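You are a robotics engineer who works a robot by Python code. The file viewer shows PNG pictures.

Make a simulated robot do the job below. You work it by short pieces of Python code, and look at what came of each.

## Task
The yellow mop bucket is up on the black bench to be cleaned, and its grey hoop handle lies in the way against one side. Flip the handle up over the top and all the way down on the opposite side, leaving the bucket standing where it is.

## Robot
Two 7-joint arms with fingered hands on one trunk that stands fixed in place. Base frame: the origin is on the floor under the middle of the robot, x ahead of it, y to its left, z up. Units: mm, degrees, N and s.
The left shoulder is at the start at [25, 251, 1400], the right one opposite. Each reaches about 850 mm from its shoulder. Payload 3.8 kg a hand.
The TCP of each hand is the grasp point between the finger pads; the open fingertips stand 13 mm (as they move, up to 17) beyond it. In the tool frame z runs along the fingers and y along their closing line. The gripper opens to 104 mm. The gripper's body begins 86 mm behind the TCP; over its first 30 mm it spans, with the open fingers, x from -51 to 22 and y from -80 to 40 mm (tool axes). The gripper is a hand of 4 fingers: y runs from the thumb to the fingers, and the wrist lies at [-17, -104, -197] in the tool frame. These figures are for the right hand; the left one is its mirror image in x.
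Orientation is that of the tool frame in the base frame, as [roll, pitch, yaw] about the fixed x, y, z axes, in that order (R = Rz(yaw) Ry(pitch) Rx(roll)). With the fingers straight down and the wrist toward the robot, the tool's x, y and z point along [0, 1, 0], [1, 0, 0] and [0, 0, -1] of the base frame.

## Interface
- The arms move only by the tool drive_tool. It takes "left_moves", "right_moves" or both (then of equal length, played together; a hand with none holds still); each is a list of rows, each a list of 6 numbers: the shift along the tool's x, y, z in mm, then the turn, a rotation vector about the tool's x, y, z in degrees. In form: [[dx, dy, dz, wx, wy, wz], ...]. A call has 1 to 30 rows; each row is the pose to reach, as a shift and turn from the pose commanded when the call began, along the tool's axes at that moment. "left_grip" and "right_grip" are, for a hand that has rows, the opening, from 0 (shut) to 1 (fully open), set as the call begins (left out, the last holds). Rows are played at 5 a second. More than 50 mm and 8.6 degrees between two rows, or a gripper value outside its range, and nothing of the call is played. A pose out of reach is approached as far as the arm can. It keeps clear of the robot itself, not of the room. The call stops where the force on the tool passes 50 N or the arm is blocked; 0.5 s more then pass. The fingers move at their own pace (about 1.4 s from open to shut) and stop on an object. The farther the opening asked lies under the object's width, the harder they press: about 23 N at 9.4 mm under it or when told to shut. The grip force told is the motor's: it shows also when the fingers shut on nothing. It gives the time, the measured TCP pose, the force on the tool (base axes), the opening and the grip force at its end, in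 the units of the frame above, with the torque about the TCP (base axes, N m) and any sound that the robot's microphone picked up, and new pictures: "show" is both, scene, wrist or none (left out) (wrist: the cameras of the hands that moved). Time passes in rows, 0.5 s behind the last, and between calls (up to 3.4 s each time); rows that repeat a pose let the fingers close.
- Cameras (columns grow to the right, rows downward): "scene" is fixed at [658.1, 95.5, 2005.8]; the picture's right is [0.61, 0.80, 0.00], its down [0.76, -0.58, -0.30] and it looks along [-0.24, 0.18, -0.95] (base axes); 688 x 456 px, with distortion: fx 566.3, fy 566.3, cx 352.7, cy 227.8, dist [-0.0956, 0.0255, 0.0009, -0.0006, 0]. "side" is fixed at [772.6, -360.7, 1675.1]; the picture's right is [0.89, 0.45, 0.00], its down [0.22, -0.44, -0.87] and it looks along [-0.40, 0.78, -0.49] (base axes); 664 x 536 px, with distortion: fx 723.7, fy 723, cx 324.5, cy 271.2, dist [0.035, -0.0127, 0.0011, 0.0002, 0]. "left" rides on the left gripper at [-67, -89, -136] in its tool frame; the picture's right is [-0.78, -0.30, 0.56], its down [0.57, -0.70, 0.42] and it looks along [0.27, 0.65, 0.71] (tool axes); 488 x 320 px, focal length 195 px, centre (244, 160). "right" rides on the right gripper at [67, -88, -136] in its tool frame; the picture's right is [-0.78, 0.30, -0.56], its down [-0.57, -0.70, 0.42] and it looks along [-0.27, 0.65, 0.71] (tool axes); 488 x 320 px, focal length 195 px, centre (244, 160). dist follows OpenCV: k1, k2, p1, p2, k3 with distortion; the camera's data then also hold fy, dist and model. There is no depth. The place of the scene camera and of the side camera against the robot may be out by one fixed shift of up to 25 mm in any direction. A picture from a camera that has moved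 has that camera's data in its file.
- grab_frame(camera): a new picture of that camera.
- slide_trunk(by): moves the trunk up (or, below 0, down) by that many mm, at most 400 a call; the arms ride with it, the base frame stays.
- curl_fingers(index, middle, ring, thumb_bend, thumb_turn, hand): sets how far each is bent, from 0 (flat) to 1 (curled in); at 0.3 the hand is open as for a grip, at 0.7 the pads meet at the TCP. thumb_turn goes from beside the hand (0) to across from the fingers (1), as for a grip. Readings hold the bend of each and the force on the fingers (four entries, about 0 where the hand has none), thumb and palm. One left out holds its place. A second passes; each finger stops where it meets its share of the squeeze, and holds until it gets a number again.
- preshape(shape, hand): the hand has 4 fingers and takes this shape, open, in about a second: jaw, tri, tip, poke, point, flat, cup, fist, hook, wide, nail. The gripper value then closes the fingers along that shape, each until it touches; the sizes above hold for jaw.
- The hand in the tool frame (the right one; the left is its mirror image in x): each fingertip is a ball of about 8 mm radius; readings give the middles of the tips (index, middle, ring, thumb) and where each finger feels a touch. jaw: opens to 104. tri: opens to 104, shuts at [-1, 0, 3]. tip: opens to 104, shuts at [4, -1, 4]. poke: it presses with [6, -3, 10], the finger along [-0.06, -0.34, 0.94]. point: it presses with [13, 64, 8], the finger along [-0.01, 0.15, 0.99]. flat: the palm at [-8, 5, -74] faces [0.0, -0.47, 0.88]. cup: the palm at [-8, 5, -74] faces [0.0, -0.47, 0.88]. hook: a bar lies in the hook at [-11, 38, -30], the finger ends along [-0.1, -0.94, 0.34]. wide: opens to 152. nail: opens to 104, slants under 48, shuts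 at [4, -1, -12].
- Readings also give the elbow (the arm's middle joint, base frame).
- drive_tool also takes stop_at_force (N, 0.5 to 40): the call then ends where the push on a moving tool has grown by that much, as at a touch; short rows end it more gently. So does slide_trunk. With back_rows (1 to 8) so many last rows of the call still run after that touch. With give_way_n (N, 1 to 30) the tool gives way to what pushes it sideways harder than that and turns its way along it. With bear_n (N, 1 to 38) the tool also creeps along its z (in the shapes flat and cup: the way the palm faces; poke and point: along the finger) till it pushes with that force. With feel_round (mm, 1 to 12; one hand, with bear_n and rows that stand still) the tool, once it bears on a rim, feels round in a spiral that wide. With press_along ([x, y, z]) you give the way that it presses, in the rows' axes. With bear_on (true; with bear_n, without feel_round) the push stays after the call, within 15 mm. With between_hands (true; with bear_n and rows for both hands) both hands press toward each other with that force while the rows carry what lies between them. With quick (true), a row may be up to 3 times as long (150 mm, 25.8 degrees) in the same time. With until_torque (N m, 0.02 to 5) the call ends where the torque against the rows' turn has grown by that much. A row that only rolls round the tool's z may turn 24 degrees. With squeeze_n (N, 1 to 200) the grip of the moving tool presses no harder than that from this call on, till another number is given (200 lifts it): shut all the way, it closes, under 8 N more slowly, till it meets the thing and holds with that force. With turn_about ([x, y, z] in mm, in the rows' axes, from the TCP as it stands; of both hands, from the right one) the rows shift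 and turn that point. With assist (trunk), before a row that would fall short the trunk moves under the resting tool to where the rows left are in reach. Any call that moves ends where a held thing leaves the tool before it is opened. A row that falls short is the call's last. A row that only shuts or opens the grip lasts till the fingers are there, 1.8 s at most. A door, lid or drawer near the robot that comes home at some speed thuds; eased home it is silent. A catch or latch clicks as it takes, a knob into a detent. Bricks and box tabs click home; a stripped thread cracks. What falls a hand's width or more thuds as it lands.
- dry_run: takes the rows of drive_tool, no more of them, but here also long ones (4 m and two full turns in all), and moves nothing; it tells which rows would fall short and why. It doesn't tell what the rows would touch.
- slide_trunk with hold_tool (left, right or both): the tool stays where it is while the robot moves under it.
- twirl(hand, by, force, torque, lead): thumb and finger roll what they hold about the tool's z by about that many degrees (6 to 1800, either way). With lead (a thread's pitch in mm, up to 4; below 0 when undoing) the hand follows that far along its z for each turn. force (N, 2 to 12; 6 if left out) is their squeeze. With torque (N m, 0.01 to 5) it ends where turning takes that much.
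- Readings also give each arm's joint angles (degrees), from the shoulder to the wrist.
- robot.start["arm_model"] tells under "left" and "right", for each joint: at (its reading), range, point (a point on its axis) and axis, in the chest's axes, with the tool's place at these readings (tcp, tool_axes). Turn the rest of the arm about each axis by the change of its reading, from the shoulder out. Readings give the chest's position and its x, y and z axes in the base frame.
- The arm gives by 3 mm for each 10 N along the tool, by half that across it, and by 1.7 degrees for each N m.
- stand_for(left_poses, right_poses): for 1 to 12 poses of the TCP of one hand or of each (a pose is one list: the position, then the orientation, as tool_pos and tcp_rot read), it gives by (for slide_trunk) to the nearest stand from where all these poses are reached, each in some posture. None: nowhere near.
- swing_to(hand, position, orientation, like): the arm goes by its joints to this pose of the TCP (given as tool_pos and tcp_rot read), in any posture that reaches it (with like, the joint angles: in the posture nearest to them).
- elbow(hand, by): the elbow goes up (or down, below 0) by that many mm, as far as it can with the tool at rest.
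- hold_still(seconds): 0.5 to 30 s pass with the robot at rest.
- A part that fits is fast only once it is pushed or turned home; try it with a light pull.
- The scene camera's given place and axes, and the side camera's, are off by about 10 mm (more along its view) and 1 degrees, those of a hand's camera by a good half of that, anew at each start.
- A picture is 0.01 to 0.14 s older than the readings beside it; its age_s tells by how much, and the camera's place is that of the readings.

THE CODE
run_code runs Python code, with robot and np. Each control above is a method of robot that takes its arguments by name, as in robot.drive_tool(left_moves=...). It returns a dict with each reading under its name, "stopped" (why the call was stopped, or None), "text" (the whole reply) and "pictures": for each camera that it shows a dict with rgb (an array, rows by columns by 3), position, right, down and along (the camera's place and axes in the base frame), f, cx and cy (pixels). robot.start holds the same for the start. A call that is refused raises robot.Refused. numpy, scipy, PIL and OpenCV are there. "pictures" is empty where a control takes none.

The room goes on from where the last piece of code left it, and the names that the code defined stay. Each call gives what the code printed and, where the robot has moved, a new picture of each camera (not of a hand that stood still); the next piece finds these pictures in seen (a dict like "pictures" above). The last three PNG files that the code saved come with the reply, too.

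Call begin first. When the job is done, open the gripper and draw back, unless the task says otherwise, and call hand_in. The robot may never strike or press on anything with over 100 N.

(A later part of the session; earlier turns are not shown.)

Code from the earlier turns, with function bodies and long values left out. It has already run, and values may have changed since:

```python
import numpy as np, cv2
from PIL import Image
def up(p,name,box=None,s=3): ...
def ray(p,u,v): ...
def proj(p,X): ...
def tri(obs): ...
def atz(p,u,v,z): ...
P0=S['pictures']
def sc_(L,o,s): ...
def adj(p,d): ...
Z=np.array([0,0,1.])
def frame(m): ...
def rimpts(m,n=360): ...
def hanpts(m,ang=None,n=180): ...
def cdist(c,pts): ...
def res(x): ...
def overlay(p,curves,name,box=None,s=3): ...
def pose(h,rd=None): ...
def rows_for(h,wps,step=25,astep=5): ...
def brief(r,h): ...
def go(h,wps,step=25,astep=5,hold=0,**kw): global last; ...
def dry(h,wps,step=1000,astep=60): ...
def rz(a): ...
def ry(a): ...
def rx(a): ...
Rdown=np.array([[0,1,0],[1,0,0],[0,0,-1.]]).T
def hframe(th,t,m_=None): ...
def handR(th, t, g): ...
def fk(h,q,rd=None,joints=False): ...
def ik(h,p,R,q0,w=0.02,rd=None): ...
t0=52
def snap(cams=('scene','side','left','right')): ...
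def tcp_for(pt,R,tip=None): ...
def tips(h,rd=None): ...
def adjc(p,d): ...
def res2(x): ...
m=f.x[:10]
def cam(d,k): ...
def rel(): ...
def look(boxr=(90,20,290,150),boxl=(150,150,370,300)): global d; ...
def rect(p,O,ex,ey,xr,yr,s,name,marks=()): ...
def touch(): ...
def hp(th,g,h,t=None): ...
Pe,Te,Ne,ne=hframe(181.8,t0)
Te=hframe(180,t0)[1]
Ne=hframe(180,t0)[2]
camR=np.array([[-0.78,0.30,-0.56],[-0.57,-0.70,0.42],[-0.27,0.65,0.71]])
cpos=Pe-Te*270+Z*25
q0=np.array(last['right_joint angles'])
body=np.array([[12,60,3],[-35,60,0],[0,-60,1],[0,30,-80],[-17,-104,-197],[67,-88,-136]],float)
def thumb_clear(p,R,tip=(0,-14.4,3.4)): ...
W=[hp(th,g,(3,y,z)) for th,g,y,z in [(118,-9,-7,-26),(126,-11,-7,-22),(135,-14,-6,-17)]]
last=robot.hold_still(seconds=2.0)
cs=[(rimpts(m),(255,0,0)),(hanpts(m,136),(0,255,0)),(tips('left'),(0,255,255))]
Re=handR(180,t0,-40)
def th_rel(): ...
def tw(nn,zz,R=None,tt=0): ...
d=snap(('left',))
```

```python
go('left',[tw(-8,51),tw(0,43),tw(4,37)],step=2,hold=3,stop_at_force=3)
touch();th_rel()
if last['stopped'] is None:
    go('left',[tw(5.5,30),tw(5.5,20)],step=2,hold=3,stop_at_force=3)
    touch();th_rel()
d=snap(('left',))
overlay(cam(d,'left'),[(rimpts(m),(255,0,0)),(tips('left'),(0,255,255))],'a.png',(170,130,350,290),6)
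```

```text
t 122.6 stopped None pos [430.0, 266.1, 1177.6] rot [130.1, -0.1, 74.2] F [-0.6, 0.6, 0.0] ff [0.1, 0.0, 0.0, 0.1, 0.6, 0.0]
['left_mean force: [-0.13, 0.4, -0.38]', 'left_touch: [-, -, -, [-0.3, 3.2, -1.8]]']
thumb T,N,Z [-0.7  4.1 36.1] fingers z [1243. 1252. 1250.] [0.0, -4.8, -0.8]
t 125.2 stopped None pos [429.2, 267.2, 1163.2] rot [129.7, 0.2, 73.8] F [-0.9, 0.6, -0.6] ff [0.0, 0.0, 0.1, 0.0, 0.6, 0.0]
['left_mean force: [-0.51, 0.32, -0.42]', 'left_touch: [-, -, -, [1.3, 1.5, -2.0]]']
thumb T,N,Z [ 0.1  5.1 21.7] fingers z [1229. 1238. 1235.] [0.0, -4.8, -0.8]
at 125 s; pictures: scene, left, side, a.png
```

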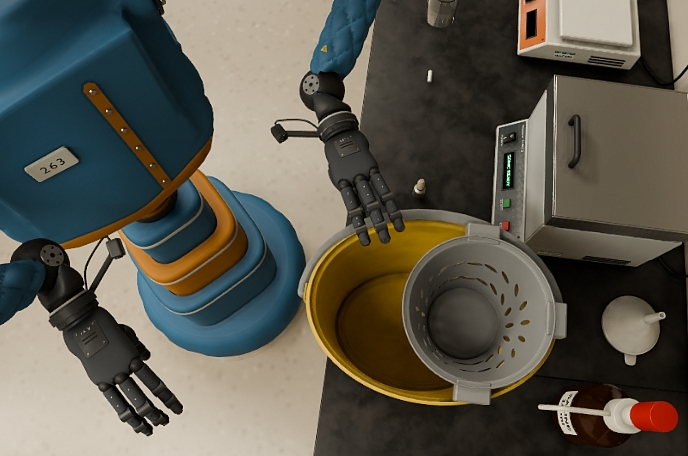

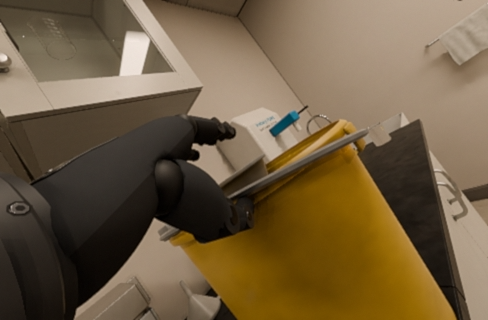

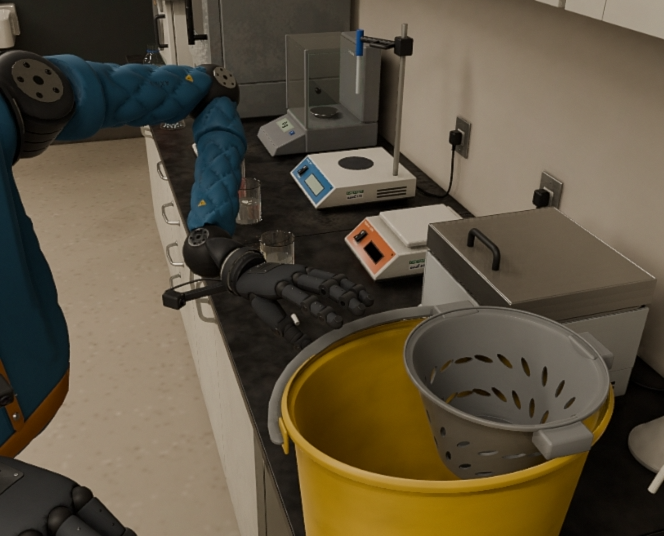

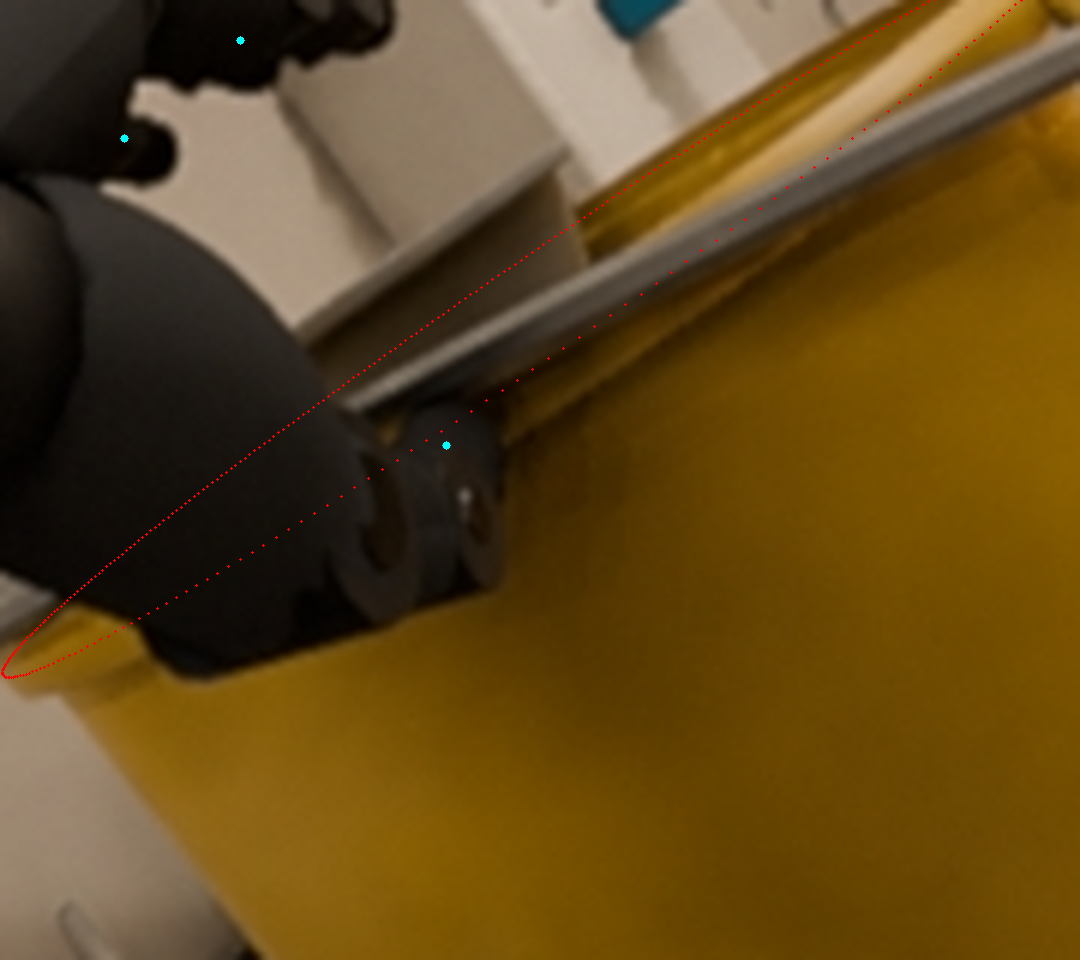

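```python
robot.curl_fingers(index=0.0,middle=0.0,ring=0.0,hand='left')
last=robot.hold_still(seconds=1.0);th_rel()
for zz in (5,-6,-14,-22):
    go('left',[tw(5,zz)],step=2,hold=3,stop_at_force=3)
    touch();th_rel()
    if last['stopped']:break
d=snap(('left',))
overlay(cam(d,'left'),[(hanpts(m,181.8),(0,255,0)),(tips('left'),(0,255,255))],'a.png',(150,60,400,270),5)
```

```text
thumb T,N,Z [ 2.   5.6 20.9] fingers z [1251. 1256. 1252.] [1.8, -5.9, -0.8]
t 129.9 stopped None pos [430.1, 265.4, 1147.1] rot [130.1, 0.1, 73.8] F [-0.2, -0.2, -0.4] ff [0.1, 0.1, 0.0, 0.0, 0.7, 0.0]
['left_mean force: [-0.76, 0.29, -0.64]', 'left_touch: [-, -, -, [1.1, 2.7, -6.4]]']
thumb T,N,Z [-0.3  2.6  6.1] fingers z [1235. 1240. 1236.] [1.1, -3.7, -0.2]
t 132.1 stopped None pos [427.6, 265.8, 1135.0] rot [130.1, 0.1, 73.8] F [0.1, 0.0, -0.8] ff [0.0, 0.1, 0.1, 0.0, 0.6, 0.0]
['left_mean force: [-0.35, 0.11, -0.65]', 'left_touch: [-, -, -, [0.8, 3.8, -3.8]]']
thumb T,N,Z [-0.3  5.4 -4.8] fingers z [1222. 1228. 1224.] [1.4, -3.0, -1.2]
t 133.9 stopped None pos [428.5, 265.7, 1125.7] rot [129.9, -0.1, 73.5] F [-0.3, 0.0, 1.7] ff [0.0, 0.1, 0.0, 0.0, 0.0, 0.0]
['left_mean force: [-0.05, -0.32, 0.07]']
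thumb T,N,Z [ -0.1   4.5 -14.1] fingers z [1213. 1219. 1215.] [1.4, -3.0, -1.2]
t 135.5 stopped None pos [429.3, 265.9, 1117.5] rot [129.9, -0.1, 73.5] F [0.3, 0.9, -0.6] ff [0.0, 0.0, 0.1, 0.1, 0.0, 0.0]
['left_mean force: [0.22, -0.22, -0.25]']
thumb T,N,Z [  0.3   3.8 -22.3] fingers z [1205. 1210. 1207.] [1.4, -3.0, -1.2]
at 136 s; pictures: scene, left, side, a.png
```

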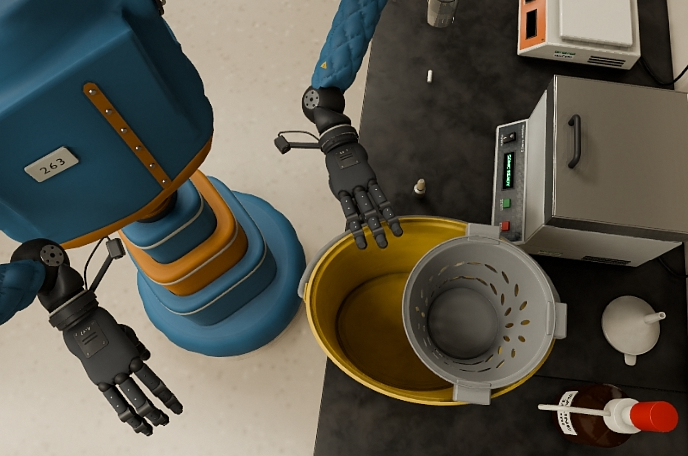

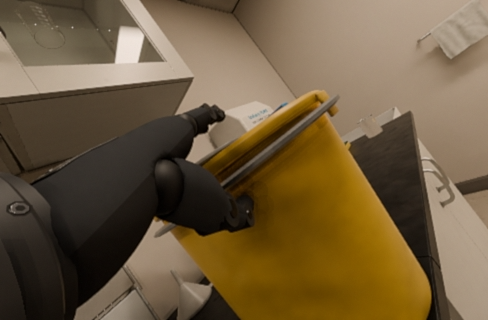

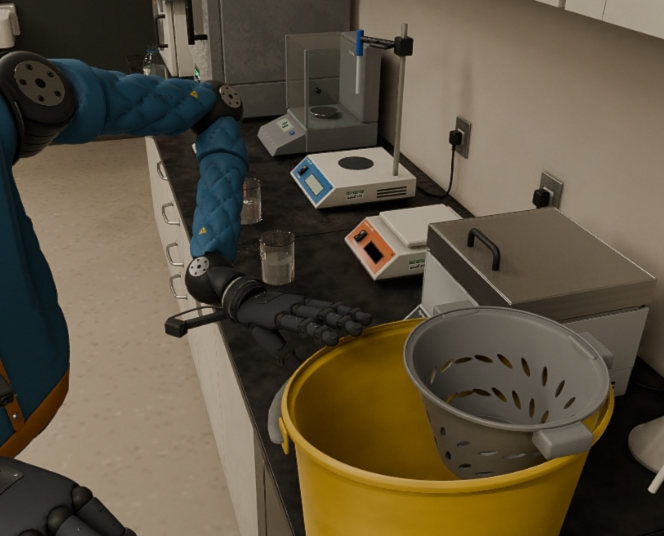

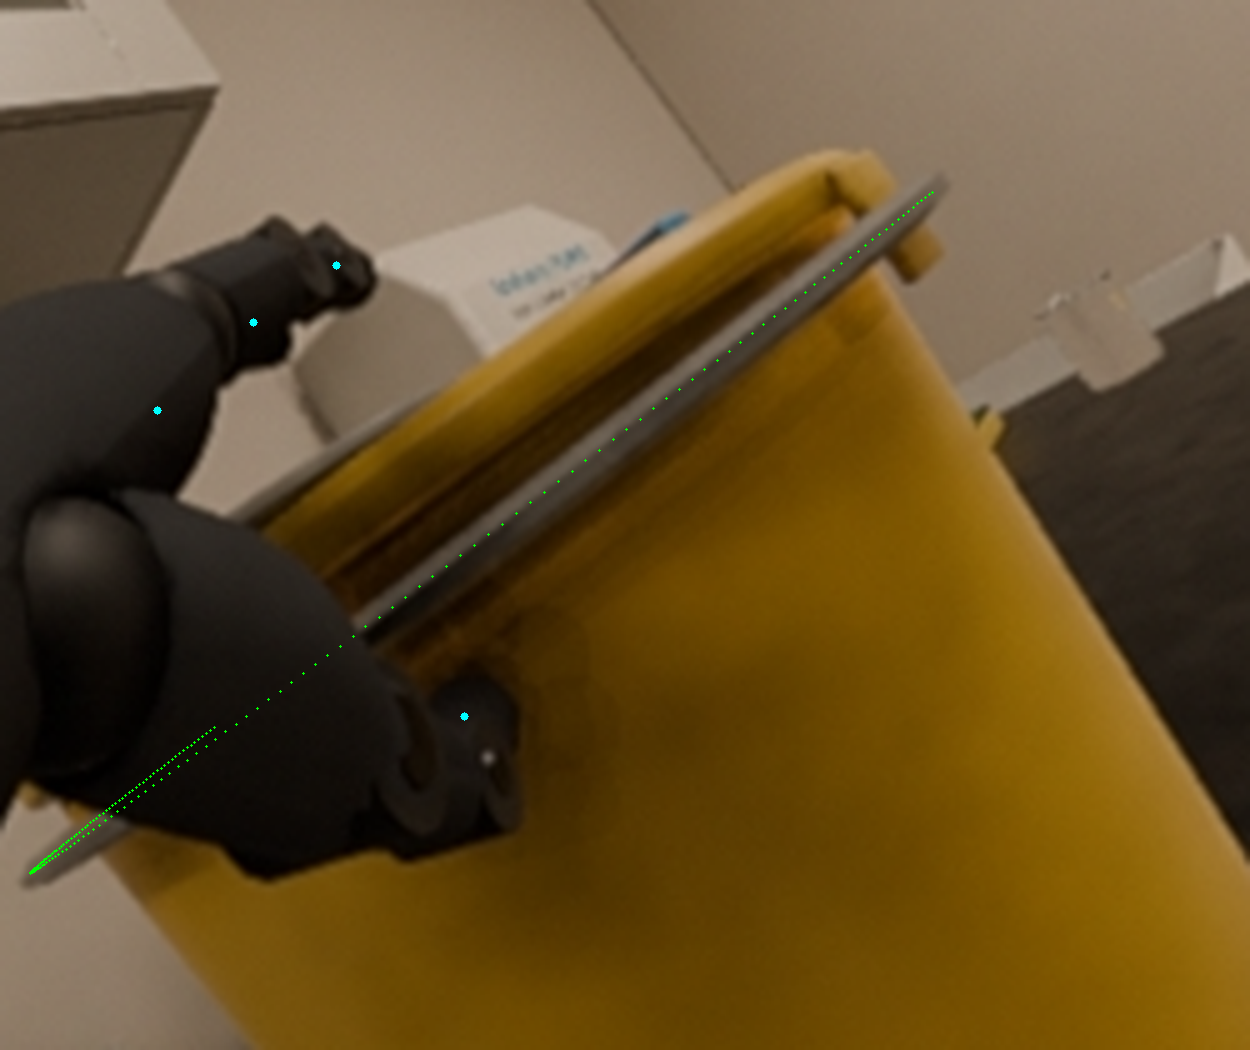

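```python
W=[tw(40,-22)]
dry('left',W)
go('left',W,step=4,hold=1,stop_at_force=3);touch();th_rel()
R2=handR(180,t0,-55)
W=[tw(45,60),tw(50,130,R2,20)]
dry('left',W)
```

```text
every row is in reach
left fingertips at the last pose, as now bent (base frame): [[430.0, 249.0, 1207.0], [447.0, 272.0, 1211.0], [446.0, 301.0, 1208.0], [391.0, 278.0, 1117.0]]
t 138.0 stopped None pos [392.8, 276.7, 1119.4] rot [129.9, -0.1, 73.5] F [-0.6, 0.7, 0.5] ff [0.0, 0.0, 0.1, 0.0, 0.0, 0.0]
[]
thumb T,N,Z [  0.4  41.9 -20.4] fingers z [1207. 1212. 1209.] [1.4, -3.0, -1.2]
left hand would fall short: row 1, 2 (row 1: joint 4 at its end (1 is at the shoulder); short by 4.0 mm and 0.0 degrees; the last pose is in reach with the trunk moved by 100.0 mm; with assist the robot looks for a place from which the rows are in reach)
left fingertips at the last pose, as now bent (base frame): [[449.0, 264.0, 1342.0], [467.0, 287.0, 1344.0], [466.0, 317.0, 1343.0], [389.0, 299.0, 1267.0]]
at 138 s; pictures: scene, left, side
```

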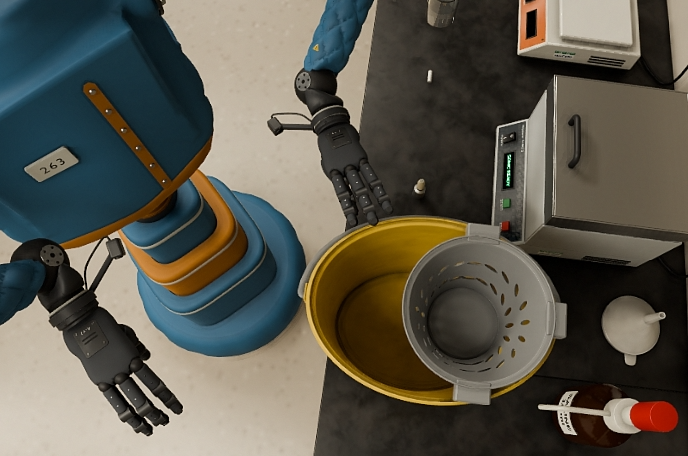

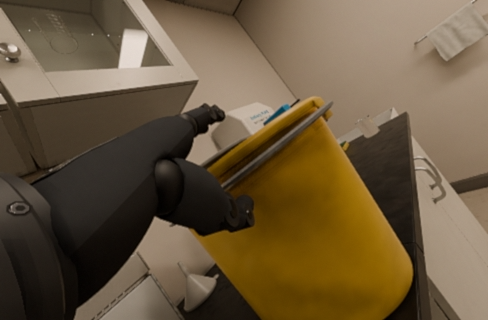

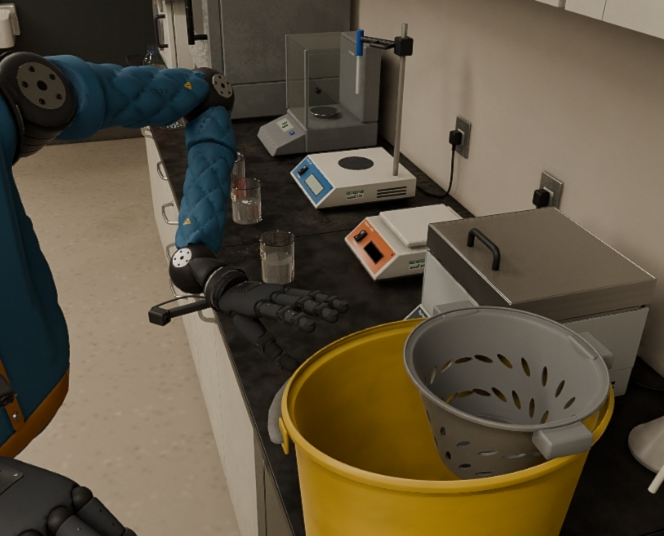

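```python
p,R=pose('left')
W=[(np.array([385,330,1170.]),R),(np.array([380,410,1270.]),R)]
dry('left',W)
rr=robot.dry_run(left_moves=rows_for('left',W,1000,60))
if 'every row' in rr['text']:
    go('left',W,step=12,hold=2,stop_at_force=5)
    print(last['left_elbow'])
    robot.preshape(shape='jaw',hand='left')
    last=robot.drive_tool(left_moves=[[0]*6]*5,left_grip=1.0)
    last=robot.hold_still(seconds=2.0);print(last['left_width'],last['right_width'],last['left_finger forces'])
d=snap()
overlay(cam(d,'scene'),[(rimpts(m),(255,0,0)),(hanpts(m,181.8),(0,255,0))],'a.png',(270,180,630,456),3.5)
a=P0['scene']['rgb'].astype(float);b=d['scene']['rgb'].astype(float)
df=np.clip(np.abs(a-b).max(2)*3,0,255).astype(np.uint8)
a=P0['side']['rgb'].astype(float);b=d['side']['rgb'].astype(float)
df2=np.clip(np.abs(a-b).max(2)*3,0,255).astype(np.uint8)
Image.fromarray(np.hstack([np.vstack([df,np.zeros((80,688),np.uint8)]),df2])).save('b.png')
overlay(cam(d,'left'),[(hanpts(m,181.8),(0,255,0))],'c.png',None,2.5)
```

```text
every row is in reach
left fingertips at the last pose, as now bent (base frame): [[417.0, 382.0, 1357.0], [434.0, 405.0, 1361.0], [434.0, 435.0, 1358.0], [378.0, 411.0, 1267.0]]
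t 146.6 stopped None pos [381.0, 408.2, 1268.2] rot [130.1, 0.1, 73.6] F [0.1, -0.5, 0.1] ff [0.0, 0.1, 0.0, 0.0, 0.0, 0.1]
[-58.0, 551.8, 1494.3]
94.7 104.3 [0.0, 0.1, 0.1, 0.0, 0.1, 0.0]
at 154 s; pictures: scene, left, side, a.png, b.png, c.png
```

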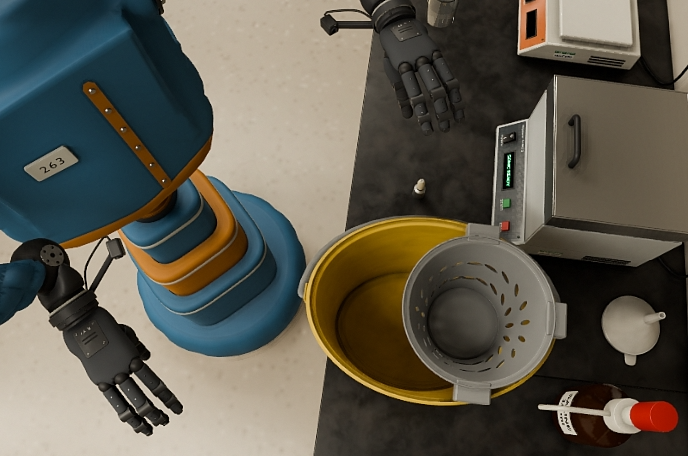

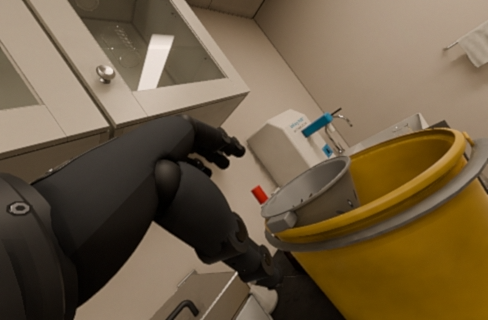

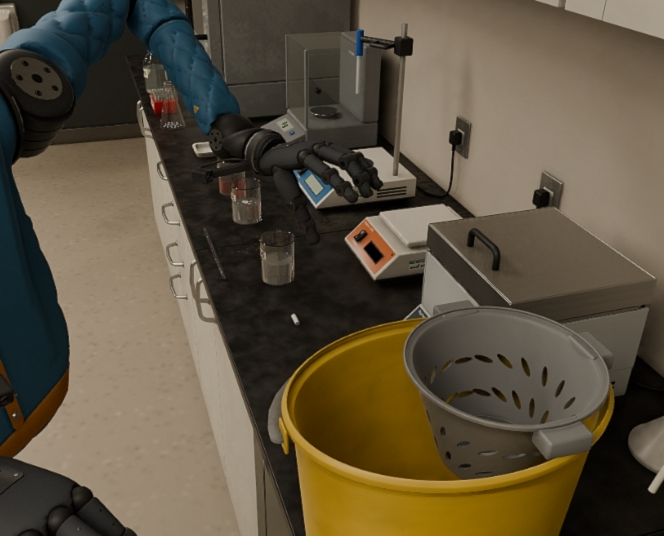

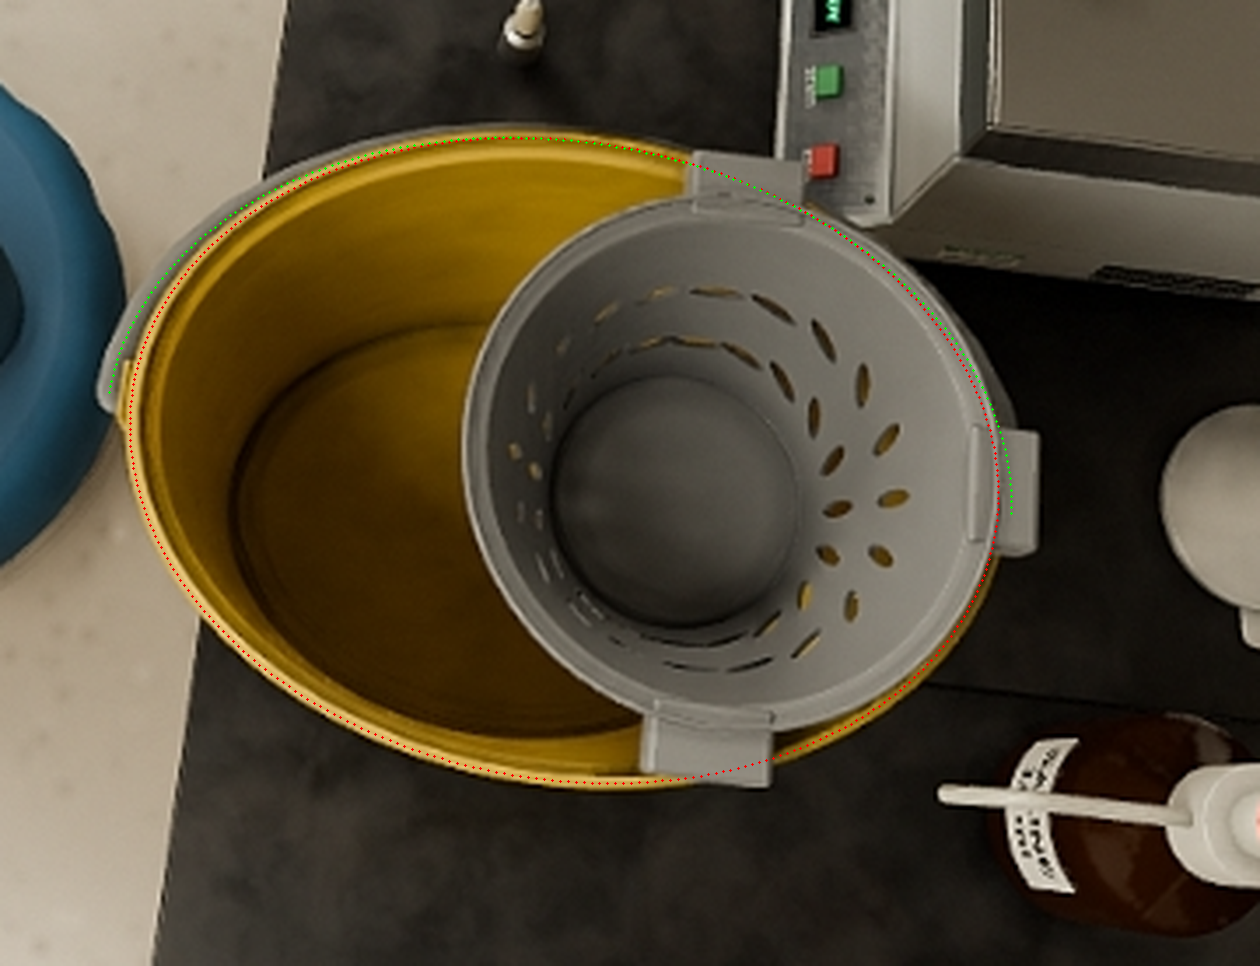

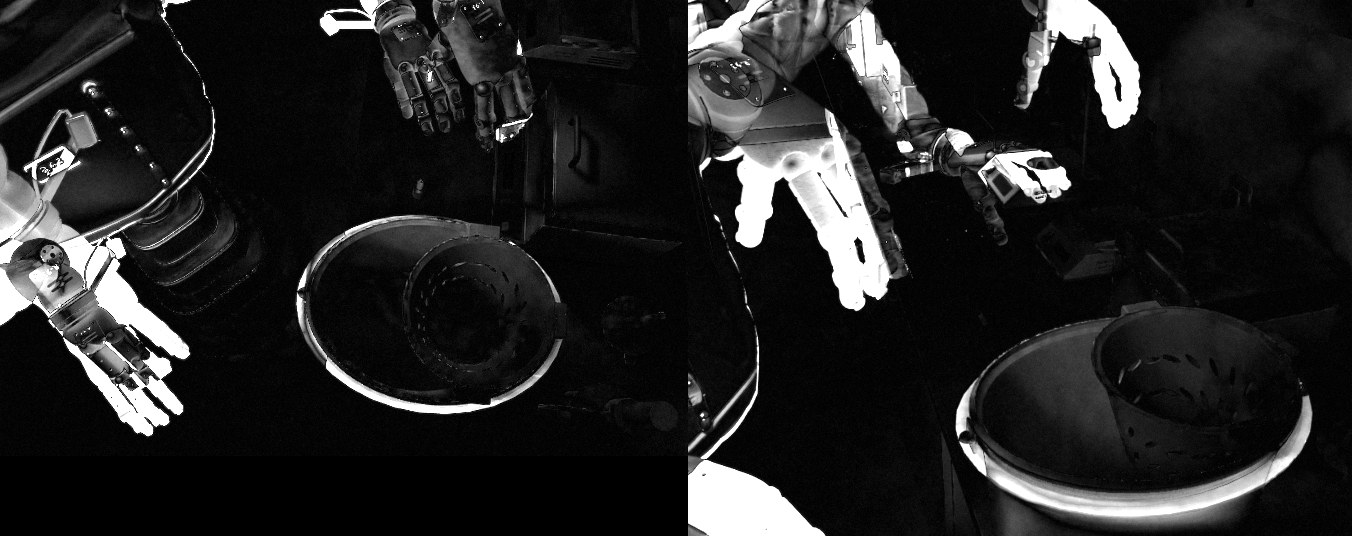

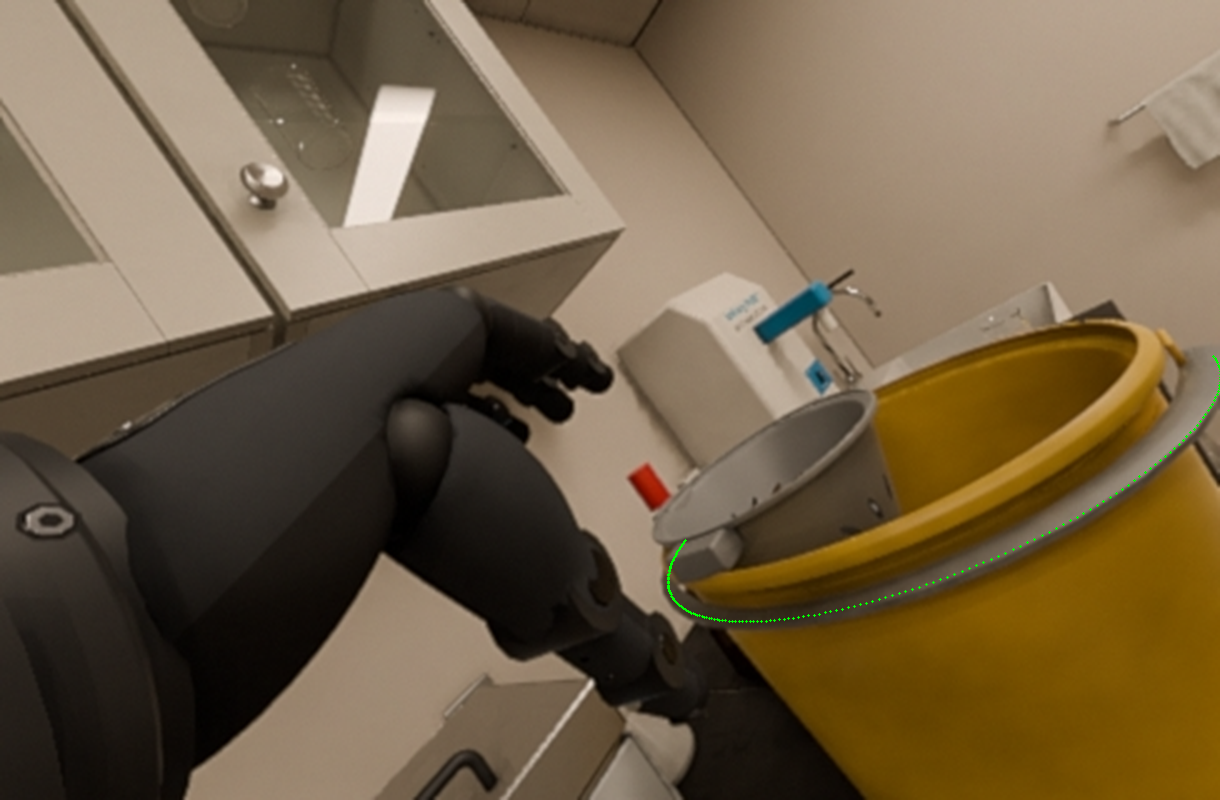

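Request:
hand_in()

```text
Handed in.
```

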